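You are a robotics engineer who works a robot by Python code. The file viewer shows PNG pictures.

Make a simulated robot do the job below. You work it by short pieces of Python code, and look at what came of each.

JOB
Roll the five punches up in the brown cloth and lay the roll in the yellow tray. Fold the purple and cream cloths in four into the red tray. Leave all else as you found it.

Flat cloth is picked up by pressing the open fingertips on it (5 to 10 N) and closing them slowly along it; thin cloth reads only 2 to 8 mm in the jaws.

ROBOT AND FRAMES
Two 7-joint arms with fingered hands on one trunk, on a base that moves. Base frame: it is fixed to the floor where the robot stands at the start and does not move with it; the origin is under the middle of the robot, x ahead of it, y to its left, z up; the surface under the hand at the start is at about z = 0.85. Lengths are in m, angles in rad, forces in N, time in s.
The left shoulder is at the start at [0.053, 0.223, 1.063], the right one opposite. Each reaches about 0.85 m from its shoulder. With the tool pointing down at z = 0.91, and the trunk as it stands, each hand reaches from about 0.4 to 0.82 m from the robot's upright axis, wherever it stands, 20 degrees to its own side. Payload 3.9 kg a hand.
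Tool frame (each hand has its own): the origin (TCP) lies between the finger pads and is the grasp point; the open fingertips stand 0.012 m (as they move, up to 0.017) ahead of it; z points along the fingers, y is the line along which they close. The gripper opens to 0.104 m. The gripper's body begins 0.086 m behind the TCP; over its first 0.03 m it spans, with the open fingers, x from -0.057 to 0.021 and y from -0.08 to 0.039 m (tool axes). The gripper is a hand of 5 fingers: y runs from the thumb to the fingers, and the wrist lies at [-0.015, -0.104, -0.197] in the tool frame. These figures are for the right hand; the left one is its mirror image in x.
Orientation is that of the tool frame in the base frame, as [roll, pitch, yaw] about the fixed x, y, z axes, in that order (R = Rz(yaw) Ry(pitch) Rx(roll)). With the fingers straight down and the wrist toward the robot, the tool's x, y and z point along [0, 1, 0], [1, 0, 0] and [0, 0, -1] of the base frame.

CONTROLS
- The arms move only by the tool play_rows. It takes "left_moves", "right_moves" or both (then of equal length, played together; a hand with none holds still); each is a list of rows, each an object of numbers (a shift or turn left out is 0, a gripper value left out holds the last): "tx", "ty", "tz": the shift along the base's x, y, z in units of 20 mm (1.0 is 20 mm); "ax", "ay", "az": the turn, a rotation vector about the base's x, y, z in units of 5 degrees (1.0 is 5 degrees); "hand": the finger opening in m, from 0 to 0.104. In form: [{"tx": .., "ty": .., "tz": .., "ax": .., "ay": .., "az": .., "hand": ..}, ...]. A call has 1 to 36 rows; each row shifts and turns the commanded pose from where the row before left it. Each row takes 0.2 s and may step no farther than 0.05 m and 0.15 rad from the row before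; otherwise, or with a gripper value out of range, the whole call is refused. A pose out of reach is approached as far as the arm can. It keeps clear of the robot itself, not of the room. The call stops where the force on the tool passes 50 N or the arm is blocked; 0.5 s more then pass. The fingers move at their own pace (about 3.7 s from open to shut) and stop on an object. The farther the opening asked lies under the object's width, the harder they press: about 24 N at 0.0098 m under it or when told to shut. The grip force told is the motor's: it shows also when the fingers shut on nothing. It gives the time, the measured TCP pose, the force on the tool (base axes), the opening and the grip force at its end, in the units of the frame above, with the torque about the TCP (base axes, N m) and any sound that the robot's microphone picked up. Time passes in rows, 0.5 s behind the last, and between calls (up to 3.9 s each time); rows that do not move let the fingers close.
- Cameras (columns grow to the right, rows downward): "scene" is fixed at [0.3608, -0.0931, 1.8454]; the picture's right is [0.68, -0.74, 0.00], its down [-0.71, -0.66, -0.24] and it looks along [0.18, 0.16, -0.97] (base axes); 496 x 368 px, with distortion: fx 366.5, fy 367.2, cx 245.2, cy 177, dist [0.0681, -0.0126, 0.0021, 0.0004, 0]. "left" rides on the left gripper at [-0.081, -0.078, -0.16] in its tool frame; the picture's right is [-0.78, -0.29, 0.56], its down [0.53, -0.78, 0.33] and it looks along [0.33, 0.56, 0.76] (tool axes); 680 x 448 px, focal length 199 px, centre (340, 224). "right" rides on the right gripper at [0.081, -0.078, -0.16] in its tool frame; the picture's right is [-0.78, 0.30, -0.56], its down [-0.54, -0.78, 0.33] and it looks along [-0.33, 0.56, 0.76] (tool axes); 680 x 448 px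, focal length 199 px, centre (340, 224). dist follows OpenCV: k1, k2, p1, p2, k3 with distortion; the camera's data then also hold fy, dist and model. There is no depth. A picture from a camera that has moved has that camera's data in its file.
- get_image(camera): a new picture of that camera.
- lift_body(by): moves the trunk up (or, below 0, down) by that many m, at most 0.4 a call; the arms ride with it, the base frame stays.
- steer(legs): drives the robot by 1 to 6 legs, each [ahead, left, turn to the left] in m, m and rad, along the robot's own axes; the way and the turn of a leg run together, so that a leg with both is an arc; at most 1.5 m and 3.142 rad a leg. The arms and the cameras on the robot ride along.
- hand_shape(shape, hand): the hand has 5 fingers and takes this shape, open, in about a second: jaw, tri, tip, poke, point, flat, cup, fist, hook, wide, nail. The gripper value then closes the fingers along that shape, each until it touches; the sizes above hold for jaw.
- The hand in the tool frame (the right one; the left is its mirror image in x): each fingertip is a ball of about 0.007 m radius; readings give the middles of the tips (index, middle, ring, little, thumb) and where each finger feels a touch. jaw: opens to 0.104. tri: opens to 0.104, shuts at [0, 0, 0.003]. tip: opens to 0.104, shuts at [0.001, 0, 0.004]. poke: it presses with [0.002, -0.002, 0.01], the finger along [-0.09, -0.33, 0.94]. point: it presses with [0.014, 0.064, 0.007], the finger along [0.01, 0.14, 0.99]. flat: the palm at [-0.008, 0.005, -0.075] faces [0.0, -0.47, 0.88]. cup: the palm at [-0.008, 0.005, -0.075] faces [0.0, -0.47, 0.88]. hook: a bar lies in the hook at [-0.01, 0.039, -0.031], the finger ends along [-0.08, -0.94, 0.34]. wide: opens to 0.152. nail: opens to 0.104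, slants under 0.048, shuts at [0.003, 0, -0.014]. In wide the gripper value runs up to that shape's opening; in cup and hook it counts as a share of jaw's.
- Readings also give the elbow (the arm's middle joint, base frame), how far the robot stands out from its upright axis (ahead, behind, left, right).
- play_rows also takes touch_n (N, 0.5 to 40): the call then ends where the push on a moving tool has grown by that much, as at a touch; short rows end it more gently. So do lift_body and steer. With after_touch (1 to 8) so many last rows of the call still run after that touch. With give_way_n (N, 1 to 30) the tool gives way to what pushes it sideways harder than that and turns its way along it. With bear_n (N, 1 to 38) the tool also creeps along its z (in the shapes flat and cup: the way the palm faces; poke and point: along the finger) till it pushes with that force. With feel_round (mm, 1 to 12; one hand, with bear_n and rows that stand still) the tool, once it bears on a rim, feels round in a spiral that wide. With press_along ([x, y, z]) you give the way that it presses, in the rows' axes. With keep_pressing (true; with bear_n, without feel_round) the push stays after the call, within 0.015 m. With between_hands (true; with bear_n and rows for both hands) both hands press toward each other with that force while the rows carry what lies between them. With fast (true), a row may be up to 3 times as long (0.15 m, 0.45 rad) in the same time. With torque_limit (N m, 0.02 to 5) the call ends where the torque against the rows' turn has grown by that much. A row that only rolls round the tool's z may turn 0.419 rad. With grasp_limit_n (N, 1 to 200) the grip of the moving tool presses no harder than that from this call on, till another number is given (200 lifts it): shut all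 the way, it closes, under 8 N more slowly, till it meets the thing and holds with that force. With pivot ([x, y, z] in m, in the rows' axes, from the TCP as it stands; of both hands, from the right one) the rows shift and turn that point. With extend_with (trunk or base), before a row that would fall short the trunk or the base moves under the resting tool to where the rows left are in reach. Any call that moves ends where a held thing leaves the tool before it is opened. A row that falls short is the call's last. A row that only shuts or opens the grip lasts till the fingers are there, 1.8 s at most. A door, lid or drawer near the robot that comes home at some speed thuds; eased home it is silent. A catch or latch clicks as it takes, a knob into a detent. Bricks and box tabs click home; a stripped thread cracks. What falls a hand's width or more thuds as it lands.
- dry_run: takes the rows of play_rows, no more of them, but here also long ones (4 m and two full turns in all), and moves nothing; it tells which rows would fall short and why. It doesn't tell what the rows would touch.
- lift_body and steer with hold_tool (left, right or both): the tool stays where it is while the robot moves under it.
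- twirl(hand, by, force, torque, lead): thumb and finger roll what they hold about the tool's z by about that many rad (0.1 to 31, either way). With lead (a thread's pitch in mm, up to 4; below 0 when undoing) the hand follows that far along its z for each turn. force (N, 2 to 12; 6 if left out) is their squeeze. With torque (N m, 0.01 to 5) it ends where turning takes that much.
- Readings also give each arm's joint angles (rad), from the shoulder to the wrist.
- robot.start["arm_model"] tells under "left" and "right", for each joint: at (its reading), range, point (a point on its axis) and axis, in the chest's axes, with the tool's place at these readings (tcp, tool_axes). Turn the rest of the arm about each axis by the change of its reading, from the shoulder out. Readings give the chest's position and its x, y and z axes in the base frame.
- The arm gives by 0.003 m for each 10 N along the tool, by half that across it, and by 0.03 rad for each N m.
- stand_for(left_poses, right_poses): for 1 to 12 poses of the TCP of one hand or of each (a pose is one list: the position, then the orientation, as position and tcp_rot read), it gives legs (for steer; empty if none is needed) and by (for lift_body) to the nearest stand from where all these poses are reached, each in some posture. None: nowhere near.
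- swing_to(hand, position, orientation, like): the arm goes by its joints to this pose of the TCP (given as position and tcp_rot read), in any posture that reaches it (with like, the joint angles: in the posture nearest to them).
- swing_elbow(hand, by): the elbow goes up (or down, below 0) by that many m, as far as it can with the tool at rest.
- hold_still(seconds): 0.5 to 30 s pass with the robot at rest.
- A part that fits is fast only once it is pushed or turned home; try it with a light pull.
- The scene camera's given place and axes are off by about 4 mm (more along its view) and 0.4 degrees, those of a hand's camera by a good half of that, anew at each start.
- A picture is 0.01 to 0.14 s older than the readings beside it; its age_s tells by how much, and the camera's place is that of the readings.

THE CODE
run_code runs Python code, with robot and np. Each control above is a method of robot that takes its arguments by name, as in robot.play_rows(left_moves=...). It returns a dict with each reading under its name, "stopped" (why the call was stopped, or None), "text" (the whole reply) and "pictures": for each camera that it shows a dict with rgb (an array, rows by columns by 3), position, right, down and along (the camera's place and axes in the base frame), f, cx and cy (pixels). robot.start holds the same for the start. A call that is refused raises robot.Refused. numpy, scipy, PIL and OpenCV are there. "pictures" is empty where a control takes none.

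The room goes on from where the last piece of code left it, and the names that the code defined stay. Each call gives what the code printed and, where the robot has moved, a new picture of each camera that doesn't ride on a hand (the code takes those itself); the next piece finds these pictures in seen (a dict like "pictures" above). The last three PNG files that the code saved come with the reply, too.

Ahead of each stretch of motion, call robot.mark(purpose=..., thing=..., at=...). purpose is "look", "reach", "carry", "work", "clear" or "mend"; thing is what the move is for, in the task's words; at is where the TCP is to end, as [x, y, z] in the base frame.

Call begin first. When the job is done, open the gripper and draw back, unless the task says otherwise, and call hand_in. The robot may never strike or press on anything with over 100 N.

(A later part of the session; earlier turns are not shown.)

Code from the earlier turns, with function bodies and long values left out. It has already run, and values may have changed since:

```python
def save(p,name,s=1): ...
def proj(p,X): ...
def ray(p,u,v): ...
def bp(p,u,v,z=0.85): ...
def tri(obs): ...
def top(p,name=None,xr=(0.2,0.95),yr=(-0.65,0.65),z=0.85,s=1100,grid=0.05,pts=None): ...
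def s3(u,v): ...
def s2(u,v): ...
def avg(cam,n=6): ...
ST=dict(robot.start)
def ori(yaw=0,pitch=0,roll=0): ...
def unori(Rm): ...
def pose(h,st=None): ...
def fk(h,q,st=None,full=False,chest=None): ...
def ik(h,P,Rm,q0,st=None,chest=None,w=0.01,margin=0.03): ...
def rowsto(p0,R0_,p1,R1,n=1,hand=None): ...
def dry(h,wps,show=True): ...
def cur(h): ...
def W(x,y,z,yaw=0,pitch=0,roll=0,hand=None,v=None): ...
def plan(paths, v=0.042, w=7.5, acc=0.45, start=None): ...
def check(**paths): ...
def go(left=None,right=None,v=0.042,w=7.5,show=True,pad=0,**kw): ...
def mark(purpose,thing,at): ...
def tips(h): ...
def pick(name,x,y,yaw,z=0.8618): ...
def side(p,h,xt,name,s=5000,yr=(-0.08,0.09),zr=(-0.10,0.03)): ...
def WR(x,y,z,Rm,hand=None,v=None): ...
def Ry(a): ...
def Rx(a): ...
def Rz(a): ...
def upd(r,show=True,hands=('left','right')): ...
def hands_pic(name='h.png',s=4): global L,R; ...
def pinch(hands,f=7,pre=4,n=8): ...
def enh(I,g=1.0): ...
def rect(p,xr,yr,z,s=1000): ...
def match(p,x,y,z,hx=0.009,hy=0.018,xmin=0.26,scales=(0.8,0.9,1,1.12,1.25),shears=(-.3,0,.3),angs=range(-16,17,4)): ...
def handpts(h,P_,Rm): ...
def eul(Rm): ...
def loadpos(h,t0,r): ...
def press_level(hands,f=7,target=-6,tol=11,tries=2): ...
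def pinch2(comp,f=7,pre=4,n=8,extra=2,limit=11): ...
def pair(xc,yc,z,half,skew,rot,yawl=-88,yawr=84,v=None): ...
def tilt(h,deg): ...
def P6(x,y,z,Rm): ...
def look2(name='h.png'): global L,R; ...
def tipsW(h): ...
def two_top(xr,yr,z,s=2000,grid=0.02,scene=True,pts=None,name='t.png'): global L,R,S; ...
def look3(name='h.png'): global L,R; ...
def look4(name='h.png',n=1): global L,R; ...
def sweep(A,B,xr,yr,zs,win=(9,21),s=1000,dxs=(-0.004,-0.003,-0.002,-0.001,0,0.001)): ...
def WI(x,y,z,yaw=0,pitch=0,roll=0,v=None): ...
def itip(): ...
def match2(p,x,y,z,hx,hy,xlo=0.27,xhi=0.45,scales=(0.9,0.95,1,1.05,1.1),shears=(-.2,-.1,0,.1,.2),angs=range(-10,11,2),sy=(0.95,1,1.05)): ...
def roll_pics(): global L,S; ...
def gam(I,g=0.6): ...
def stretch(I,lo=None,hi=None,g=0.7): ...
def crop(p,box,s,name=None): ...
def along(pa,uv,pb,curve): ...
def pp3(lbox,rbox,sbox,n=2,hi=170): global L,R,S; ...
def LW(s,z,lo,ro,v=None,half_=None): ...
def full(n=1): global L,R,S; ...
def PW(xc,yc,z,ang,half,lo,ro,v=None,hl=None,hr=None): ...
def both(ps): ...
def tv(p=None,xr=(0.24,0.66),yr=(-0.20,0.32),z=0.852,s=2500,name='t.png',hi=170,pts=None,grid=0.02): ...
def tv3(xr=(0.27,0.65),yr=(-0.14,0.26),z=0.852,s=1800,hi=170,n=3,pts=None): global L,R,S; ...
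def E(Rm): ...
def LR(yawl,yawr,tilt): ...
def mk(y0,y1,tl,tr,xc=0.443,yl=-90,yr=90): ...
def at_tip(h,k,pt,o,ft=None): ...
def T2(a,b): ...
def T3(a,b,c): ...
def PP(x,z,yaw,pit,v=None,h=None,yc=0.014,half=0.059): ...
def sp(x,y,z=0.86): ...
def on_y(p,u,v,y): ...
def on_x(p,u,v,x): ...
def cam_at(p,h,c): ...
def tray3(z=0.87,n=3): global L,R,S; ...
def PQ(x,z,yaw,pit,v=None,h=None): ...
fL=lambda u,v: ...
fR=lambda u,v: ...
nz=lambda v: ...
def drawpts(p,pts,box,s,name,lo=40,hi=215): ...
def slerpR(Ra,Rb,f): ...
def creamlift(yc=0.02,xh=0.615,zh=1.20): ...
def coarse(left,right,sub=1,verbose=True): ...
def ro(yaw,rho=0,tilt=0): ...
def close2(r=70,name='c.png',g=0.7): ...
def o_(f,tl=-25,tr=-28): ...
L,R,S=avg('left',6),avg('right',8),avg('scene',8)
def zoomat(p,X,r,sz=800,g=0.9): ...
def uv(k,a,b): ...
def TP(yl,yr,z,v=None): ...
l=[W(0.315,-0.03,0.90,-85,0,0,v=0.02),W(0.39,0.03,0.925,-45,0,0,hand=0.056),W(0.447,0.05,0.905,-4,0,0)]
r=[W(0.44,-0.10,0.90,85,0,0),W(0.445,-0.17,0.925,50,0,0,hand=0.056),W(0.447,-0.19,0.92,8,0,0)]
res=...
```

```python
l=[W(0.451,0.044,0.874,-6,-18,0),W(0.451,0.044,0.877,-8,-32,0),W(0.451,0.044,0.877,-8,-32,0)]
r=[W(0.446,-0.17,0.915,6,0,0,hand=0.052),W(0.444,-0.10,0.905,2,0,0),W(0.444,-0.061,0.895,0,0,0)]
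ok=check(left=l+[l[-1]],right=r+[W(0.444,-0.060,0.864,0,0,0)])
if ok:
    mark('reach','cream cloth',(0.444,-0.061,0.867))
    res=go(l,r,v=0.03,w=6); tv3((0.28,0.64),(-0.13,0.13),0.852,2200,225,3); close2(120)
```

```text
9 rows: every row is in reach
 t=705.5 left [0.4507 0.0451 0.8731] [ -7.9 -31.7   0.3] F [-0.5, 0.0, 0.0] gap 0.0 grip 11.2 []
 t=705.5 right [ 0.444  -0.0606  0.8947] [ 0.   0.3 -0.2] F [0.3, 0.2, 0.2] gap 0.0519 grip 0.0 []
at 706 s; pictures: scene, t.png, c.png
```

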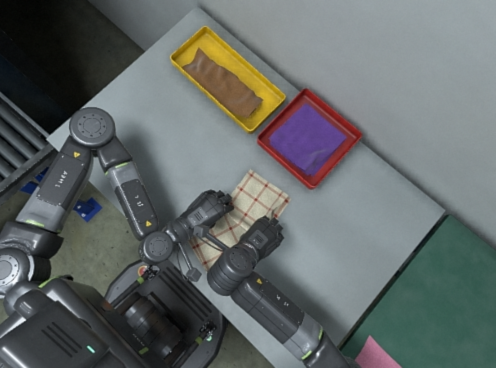

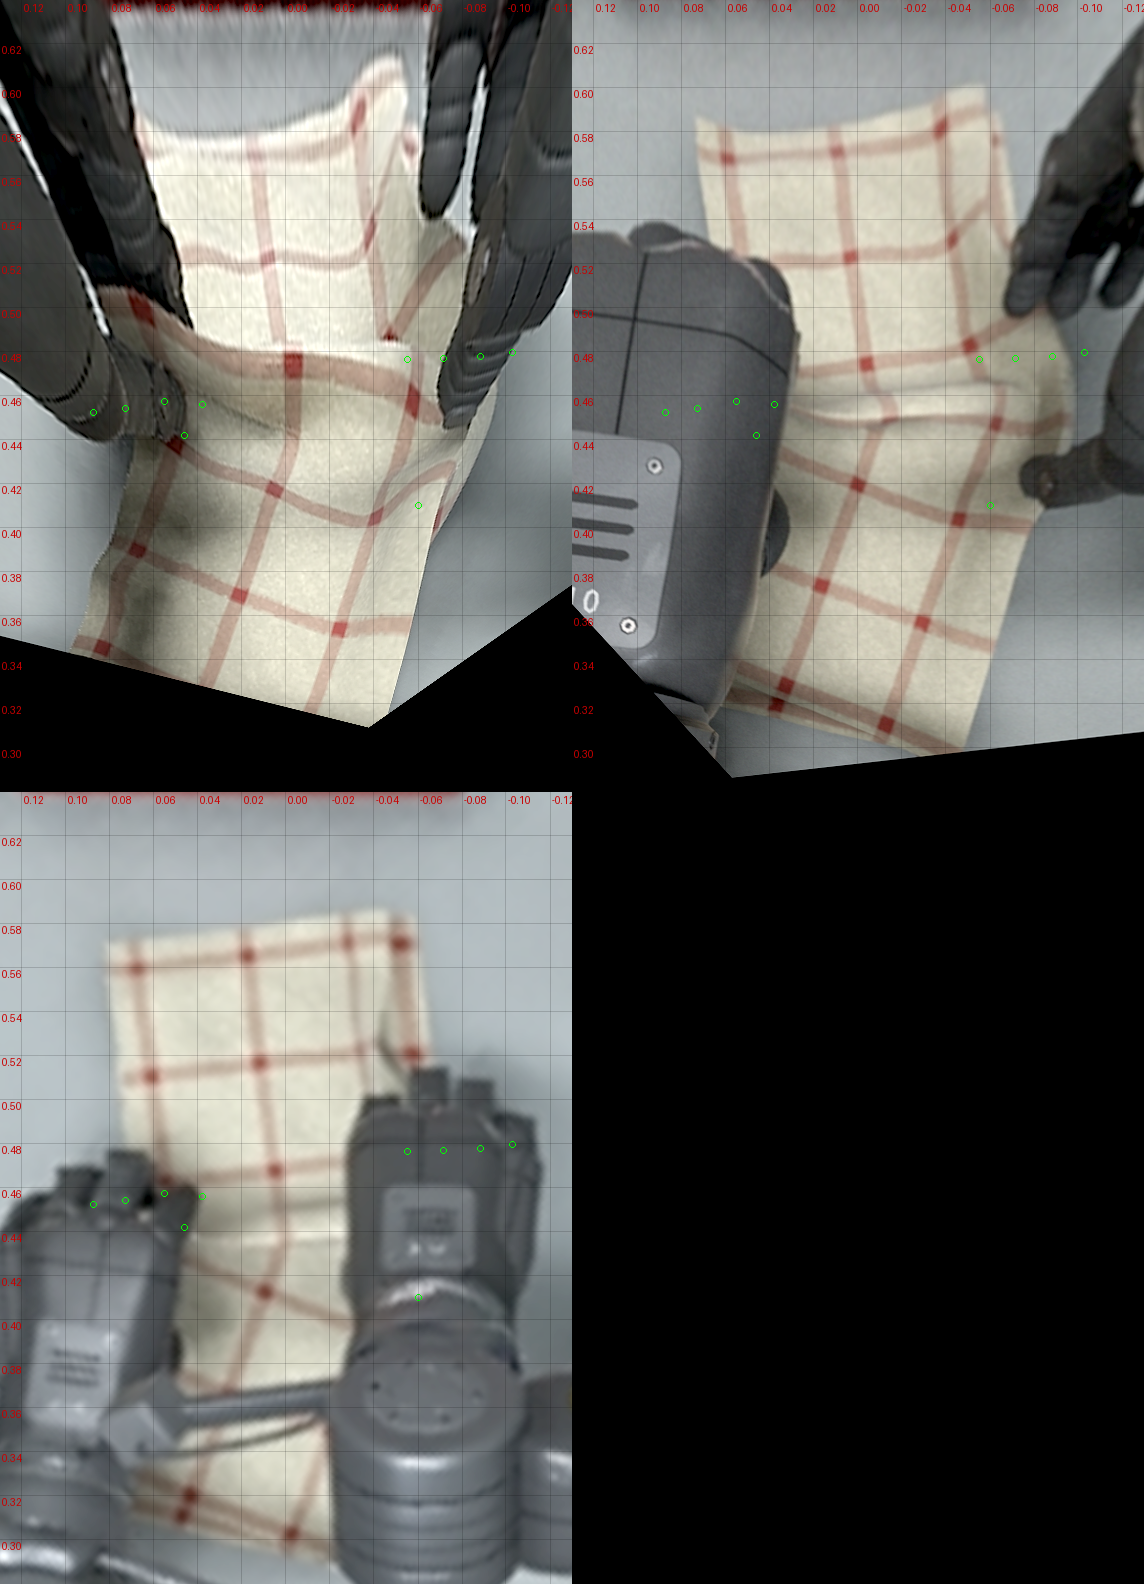

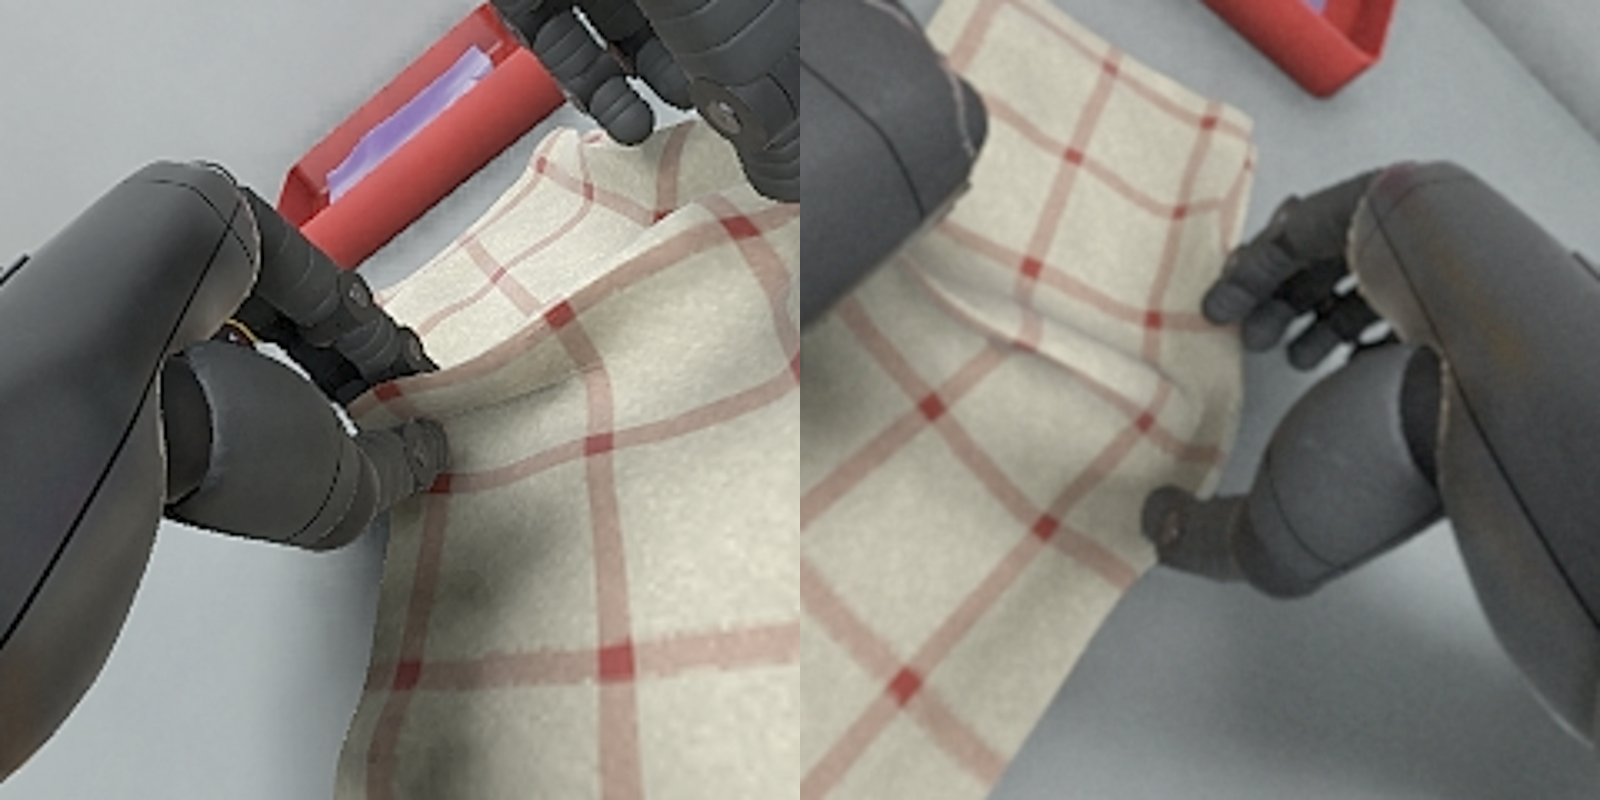

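```python
res=go(None,[W(0.444,-0.061,0.8675,0,0,0,v=0.010)])
if not res['stopped']:
    res=pinch2({'right':(0,0)},f=7,pre=4,n=10,extra=2)
    tv3((0.28,0.64),(-0.13,0.13),0.852,2200,225,3); close2(120)
```

```text
t=706.7 right [ 0.4441 -0.0615  0.8675] [0.  0.  0.2] F [0.3, 0.0, 0.1] gap 0.0519 grip 0.1 []
 t=712.4 right [ 0.4451 -0.061   0.8638] [ 0.  -0.3  0.3] F [0.8, 0.0, 8.0] gap 0.0 grip 11.3 []
right [[0.0073, 0.003, 0.0044], [-0.012, 0.0032, 0.0043], [-0.0277, 0.0004, 0.0], [-0.0415, 0.0009, -0.0131], [-0.0002, -0.0102, 0.0035]]
at 712 s; pictures: scene, t.png, c.png
```

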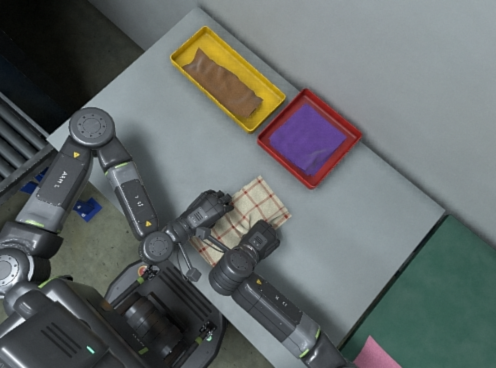

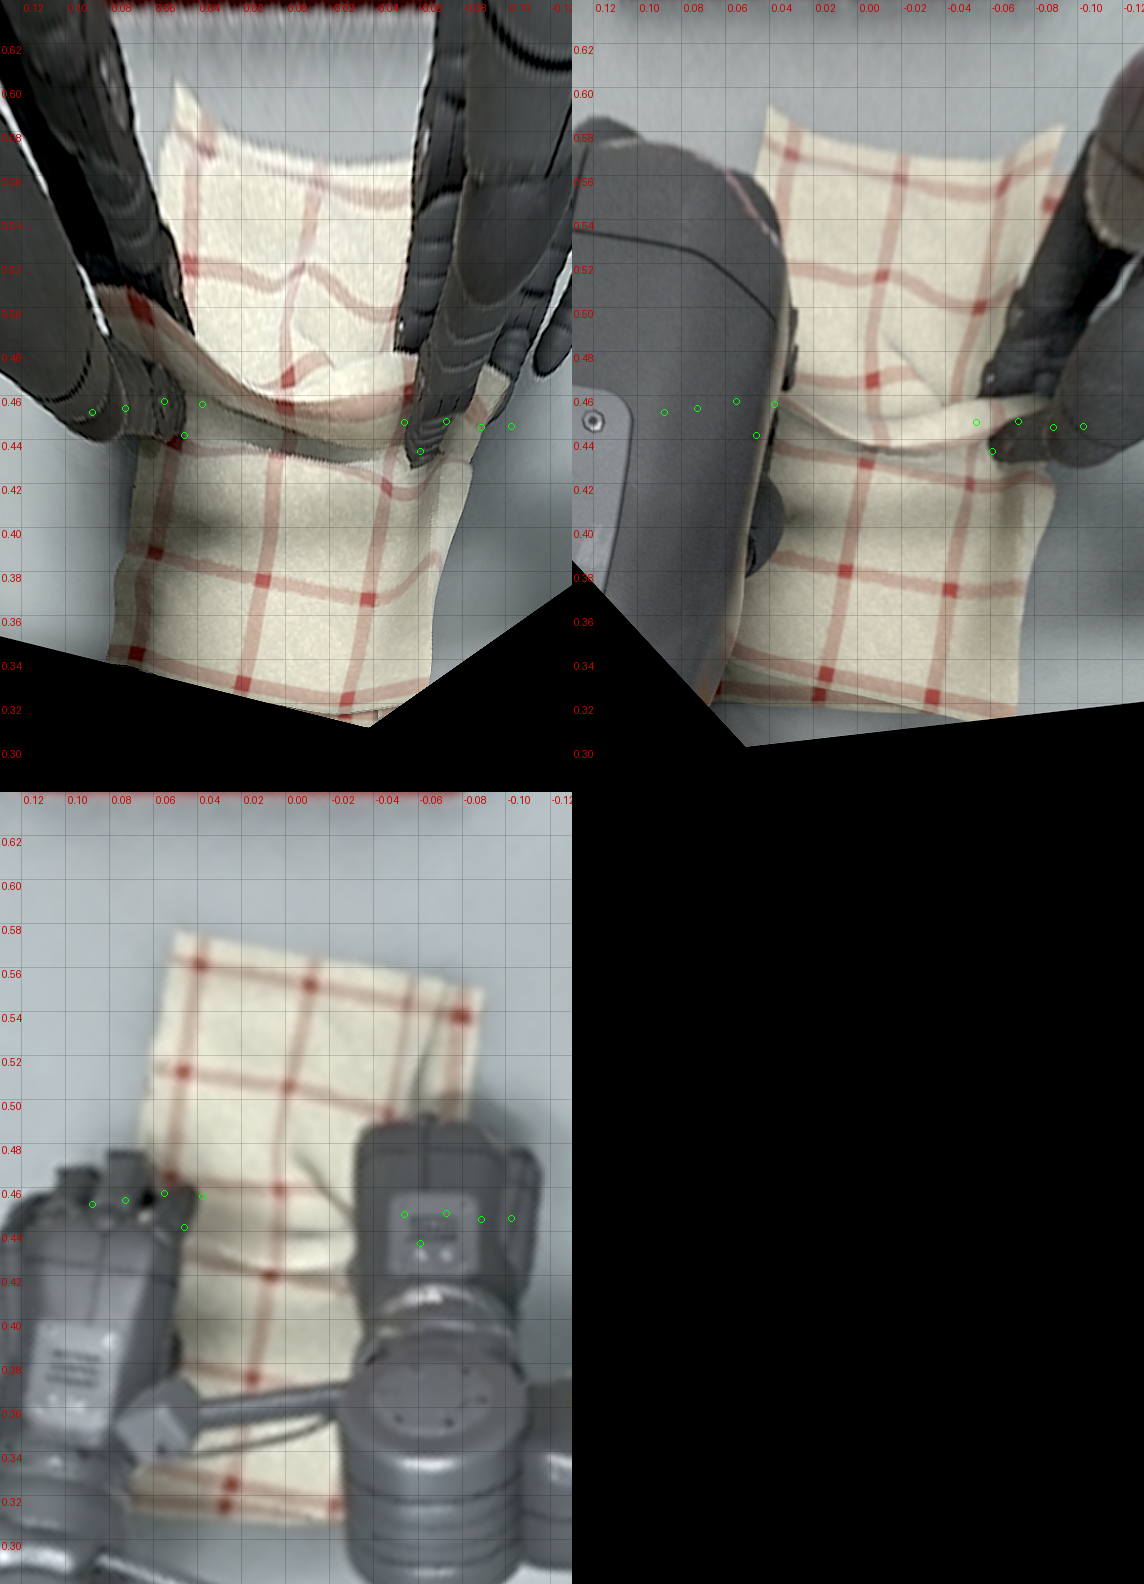

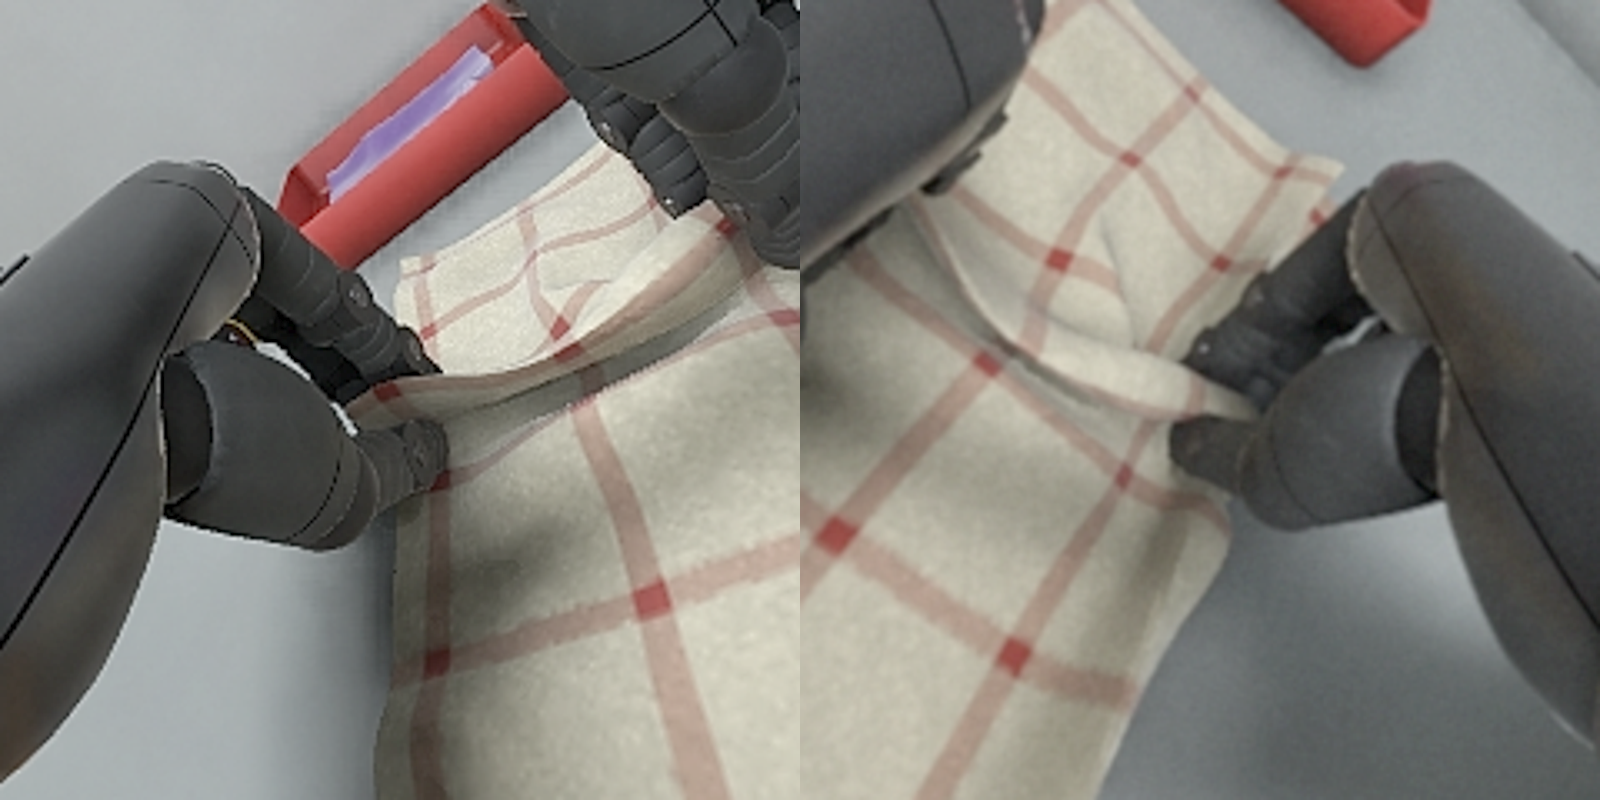

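```python
def PS(x,z,yl,pl,yr,pr,v=None,h=None,yc=0.014,half=0.0555): return W(x,yc+half,z,-yl,pl,0,v=v,hand=h),W(x,yc-half,z,yr,pr,0,hand=h)
def way(y,pl,pr,pl2,pr2):
    return [PS(0.452,0.895,10,-32,3,-2,v=0.012,yc=-0.008,half=0.054),PS(0.48,0.97,(10+y)/2,(pl-32)/2,y/2,pr/2,v=0.028,yc=-0.002,half=0.055),PS(0.60,1.025,y,pl,y,pr),PS(0.665,0.995,y,pl,y,pr),PS(0.72,0.953,y,pl,y,pr),PS(0.765,0.928,y,(pl+pl2)/2,y,(pr+pr2)/2),PS(0.797,0.905,y,pl2,y,pr2)]
for y,pl,pr,pl2,pr2 in [(8,-45,-13,-45,-13),(8,-42,-14,-42,-14),(14,-38,-14,-38,-14),(18,-32,-14,-32,-14),(22,-26,-26,-16,-16),(27,-26,-26,-16,-16),(30,-26,-26,-16,-16)]:
    print(y,pl,pr,pl2,pr2,end=': '); l,r=both(way(y,pl,pr,pl2,pr2)); check(left=l,right=r)
```

```text
8 -45 -13 -45 -13: 16 rows: every row is in reach
8 -42 -14 -42 -14: 16 rows: every row is in reach
14 -38 -14 -38 -14: 16 rows: every row is in reach
18 -32 -14 -32 -14: 16 rows: every row is in reach
22 -26 -26 -16 -16: 16 rows: every row is in reach
27 -26 -26 -16 -16: 16 rows: every row is in reach
30 -26 -26 -16 -16: 16 rows: every row is in reach
at 712 s; pictures: scene
```

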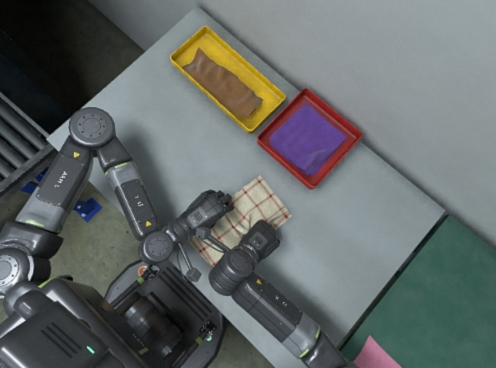

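```python
ps=[PS(0.450,0.895,10,-32,3,-2,v=0.012,yc=-0.008,half=0.054),PS(0.475,0.975,18,-30,15,-13,v=0.026,yc=-0.003,half=0.055),PS(0.585,1.03,22,-26,22,-26,v=0.03)]
l,r=both(ps)
if check(left=l,right=r):
    mark('carry','cream cloth',(0.585,0.07,1.03))
    res=go(l,r); print(ST['left_fingertips'],ST['right_fingertips']); full(3)
```

```text
12 rows: every row is in reach
 t=715.3 left [0.5848 0.0687 1.0303] [-22.2 -26.2  -0.1] F [-0.2, -1.5, 0.0] gap 0.0 grip 11.4 []
 t=715.3 right [ 0.5847 -0.0418  1.0268] [ 22.1 -25.8  -0.1] F [0.5, 2.1, 0.0] gap 0.0 grip 11.3 []
[[-0.0069, 0.0048, 0.0041], [0.0109, 0.0027, 0.0034], [0.0279, -0.0005, 0.0008], [0.0425, 0.003, -0.0122], [-0.0012, -0.0119, 0.0033]] [[0.007, 0.0036, 0.0038], [-0.0108, 0.0026, 0.0033], [-0.0277, 0.0004, 0.0], [-0.0415, 0.0009, -0.0131], [0.0002, -0.0097, 0.0027]]
at 718 s; pictures: scene, r.png, l.png, s.png
```

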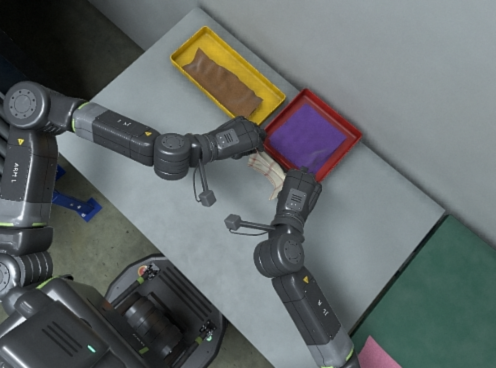

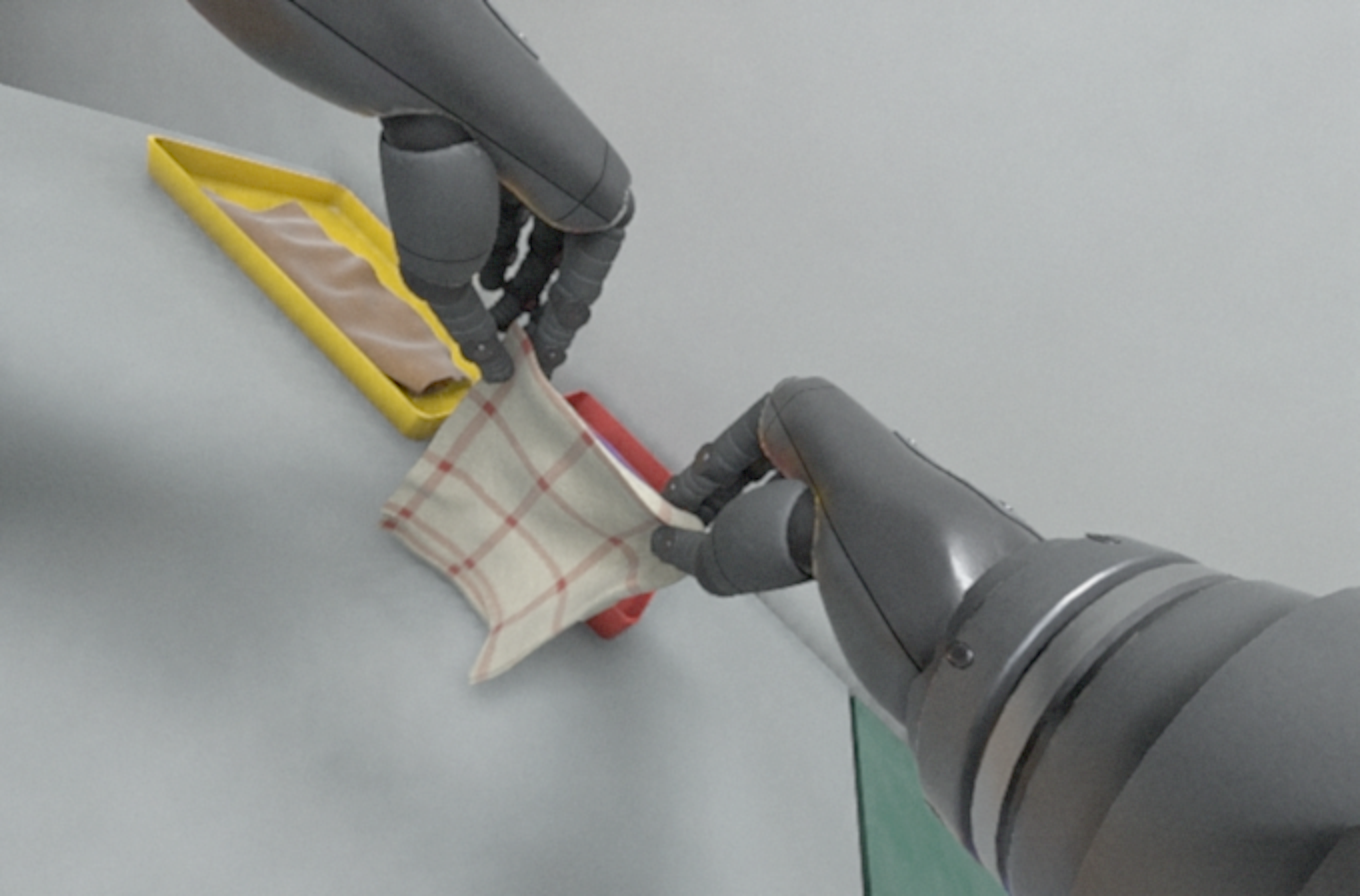

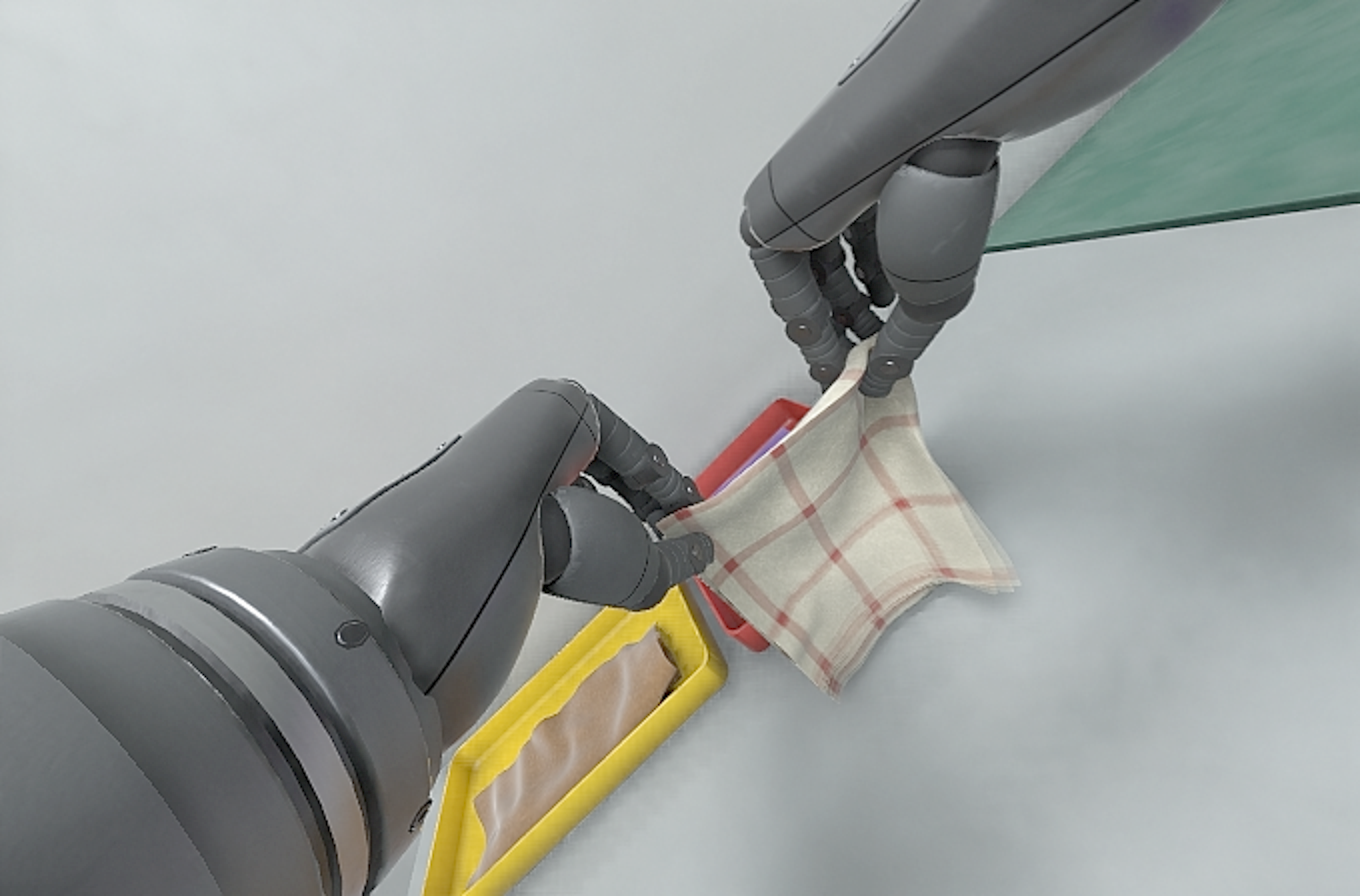

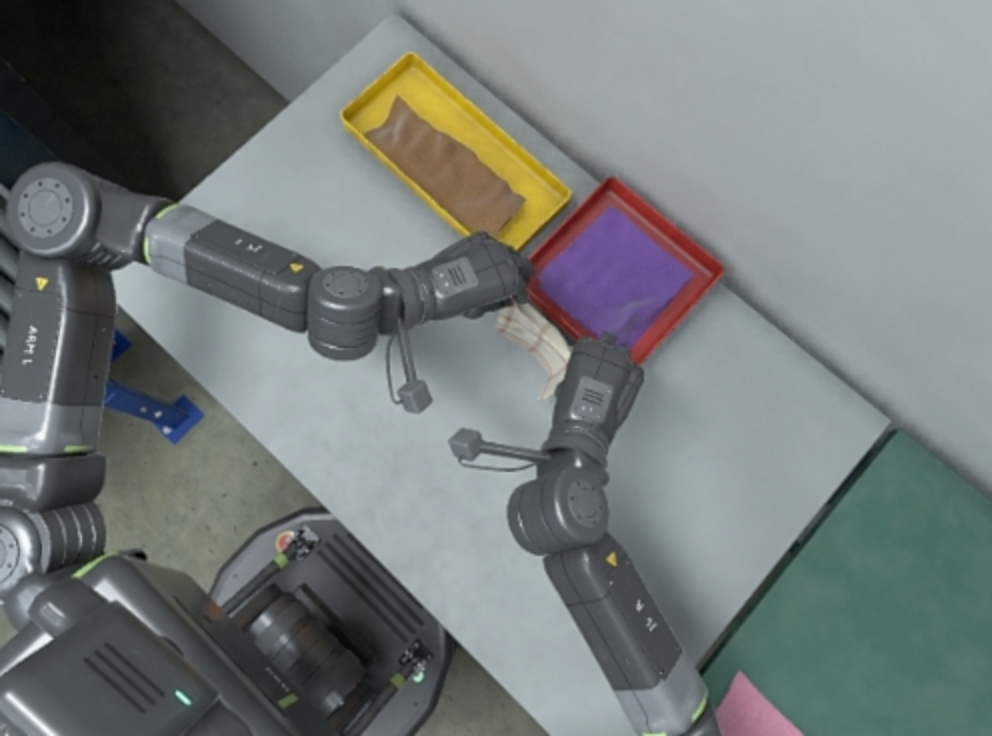

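```python
for nm,a,b in [('left low',(380,522),(835,697)),('right low',(472,685),(1020,587)),('mid low dot',(457,570),(879,622)),('apex c1',(588,437),(780,452))]:
    X,e=tri([(R,a[0]/2,a[1]/2),(L,b[0]/2,b[1]/2)]); print(nm,X.round(4),e)
```

```text
left low [0.5795 0.0869 0.8614] [array([-3.8,  2. ]), array([-2.4, -3.6])]
right low [ 0.5374 -0.0296  0.8907] [array([-3.3,  2.9]), array([-3.4, -2.9])]
mid low dot [0.5963 0.0317 0.8561] [array([-3.1,  2.1]), array([-2.4, -2.9])]
apex c1 [0.5781 0.0143 1.0282] [array([-1.9,  1.5]), array([-1.6, -1.8])]
at 718 s; pictures: none, as the robot has not moved
```

```python
H=0.0542
ps=[PS(0.607,1.003,22,-26,22,-26,v=0.018,half=H),PS(0.66,0.985,22,-26,22,-26,v=0.02,half=H),PS(0.725,0.955,23,-24,23,-24,v=0.018,half=H)]
end=[PS(0.767,0.932,24,-20,24,-20,v=0.014,half=H),PS(0.797,0.908,25,-16,25,-16,v=0.01,half=H)]
l,r=both(ps+end)
if check(left=l,right=r):
    mark('carry','cream cloth',(0.797,0.068,0.908))
    res=go(*both(ps)); full(3)
```

```text
17 rows: every row is in reach
 t=720.1 left [0.7256 0.0687 0.9546] [-23.  -23.9   0.2] F [-0.2, -1.5, 0.2] gap 0.0 grip 10.9 []
 t=720.1 right [ 0.7243 -0.0404  0.9544] [ 22.7 -24.   -0.1] F [0.4, 1.4, 0.1] gap 0.0 grip 11.3 []
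at 721 s; pictures: scene, r.png, l.png, s.png
```

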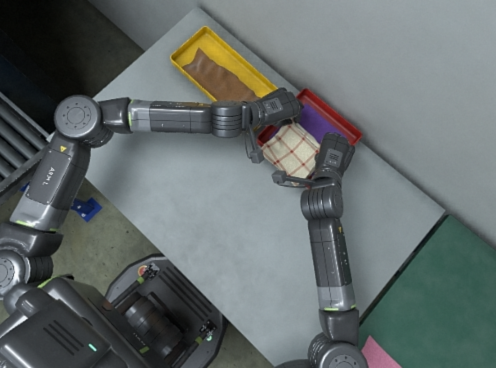

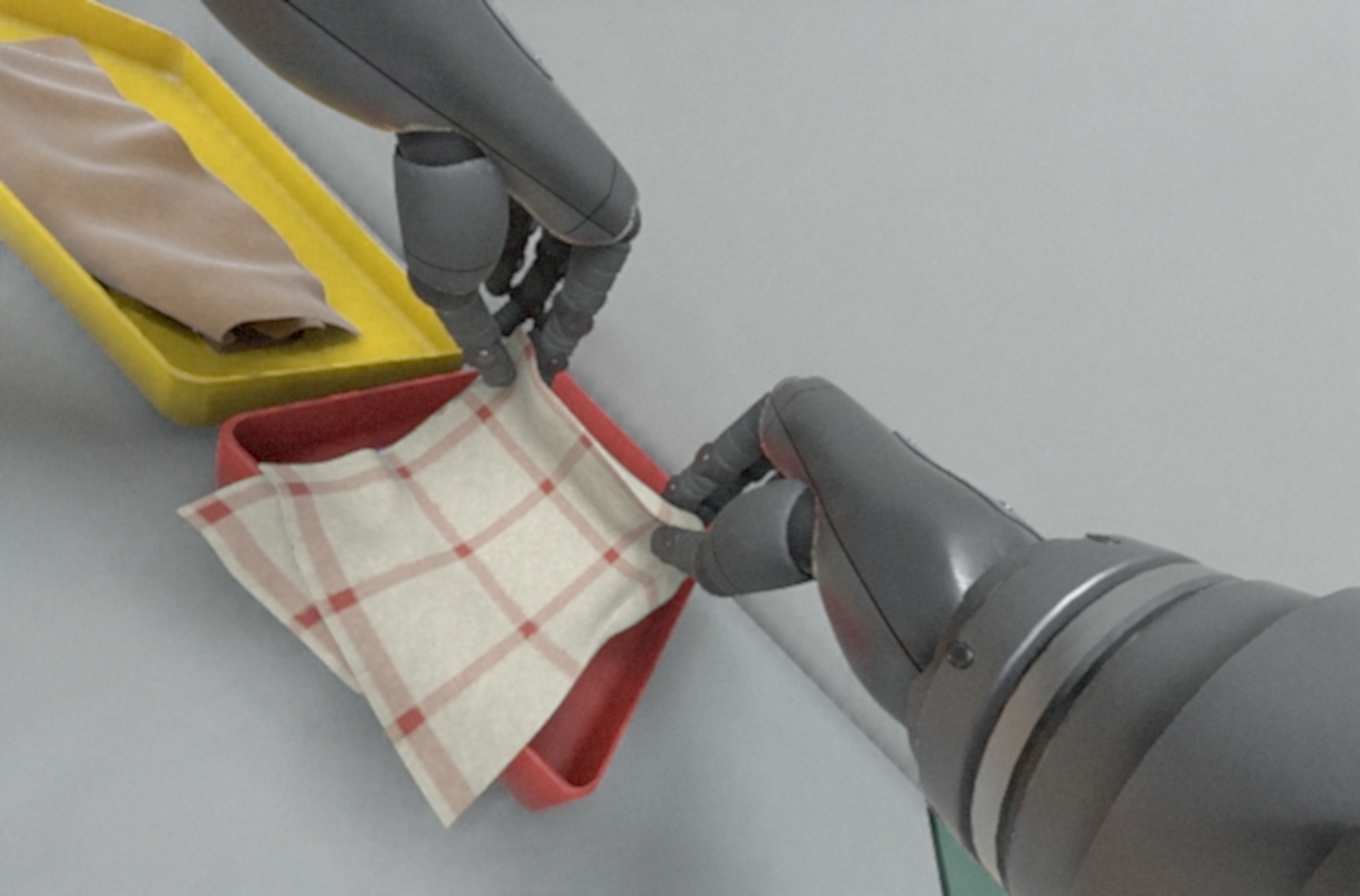

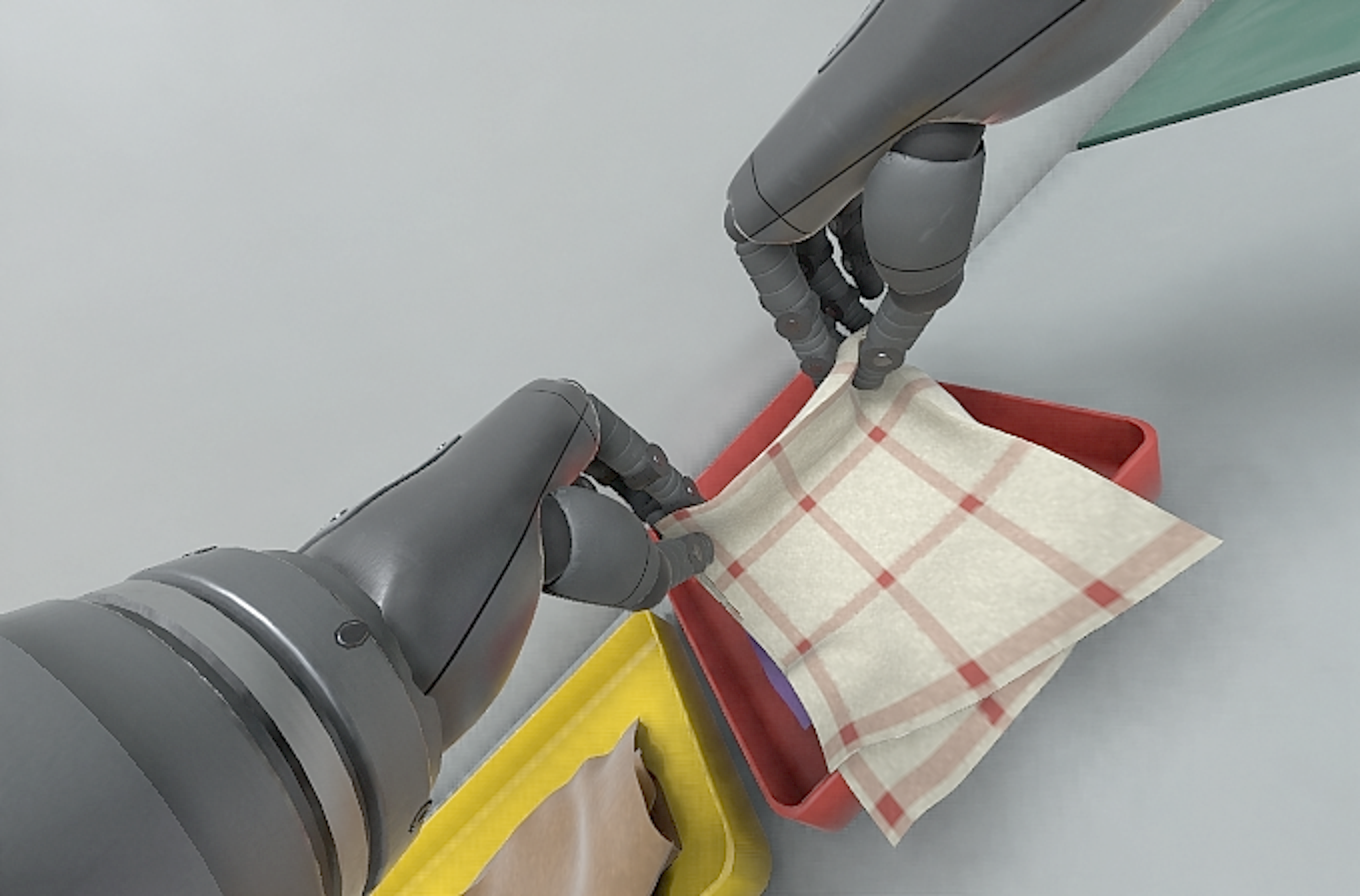

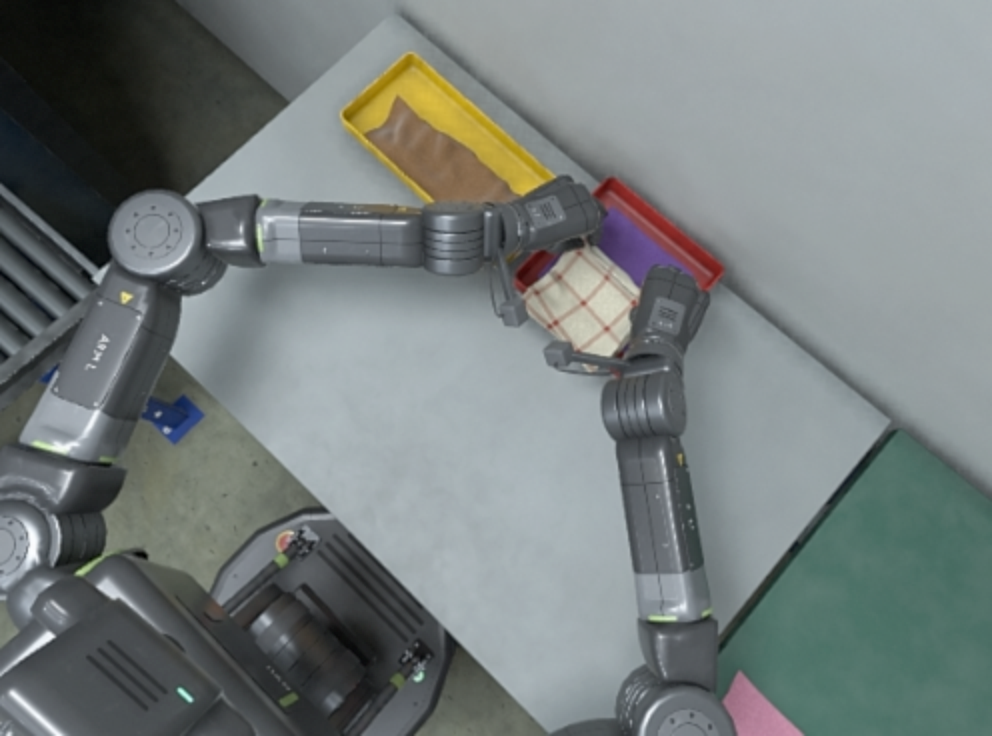

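```python
res=go(*both(end),touch_n=3); full(3); tray3(0.875,3)
```

```text
t=725.3 left [0.7969 0.068  0.908 ] [-25.1 -16.1   0.1] F [-0.3, -0.8, 0.1] gap 0.0 grip 11.2 []
 t=725.3 right [ 0.797  -0.0401  0.908 ] [ 24.8 -16.3   0.1] F [0.8, 1.5, 0.2] gap 0.0 grip 10.8 []
at 725 s; pictures: scene, l.png, s.png, t.png
```

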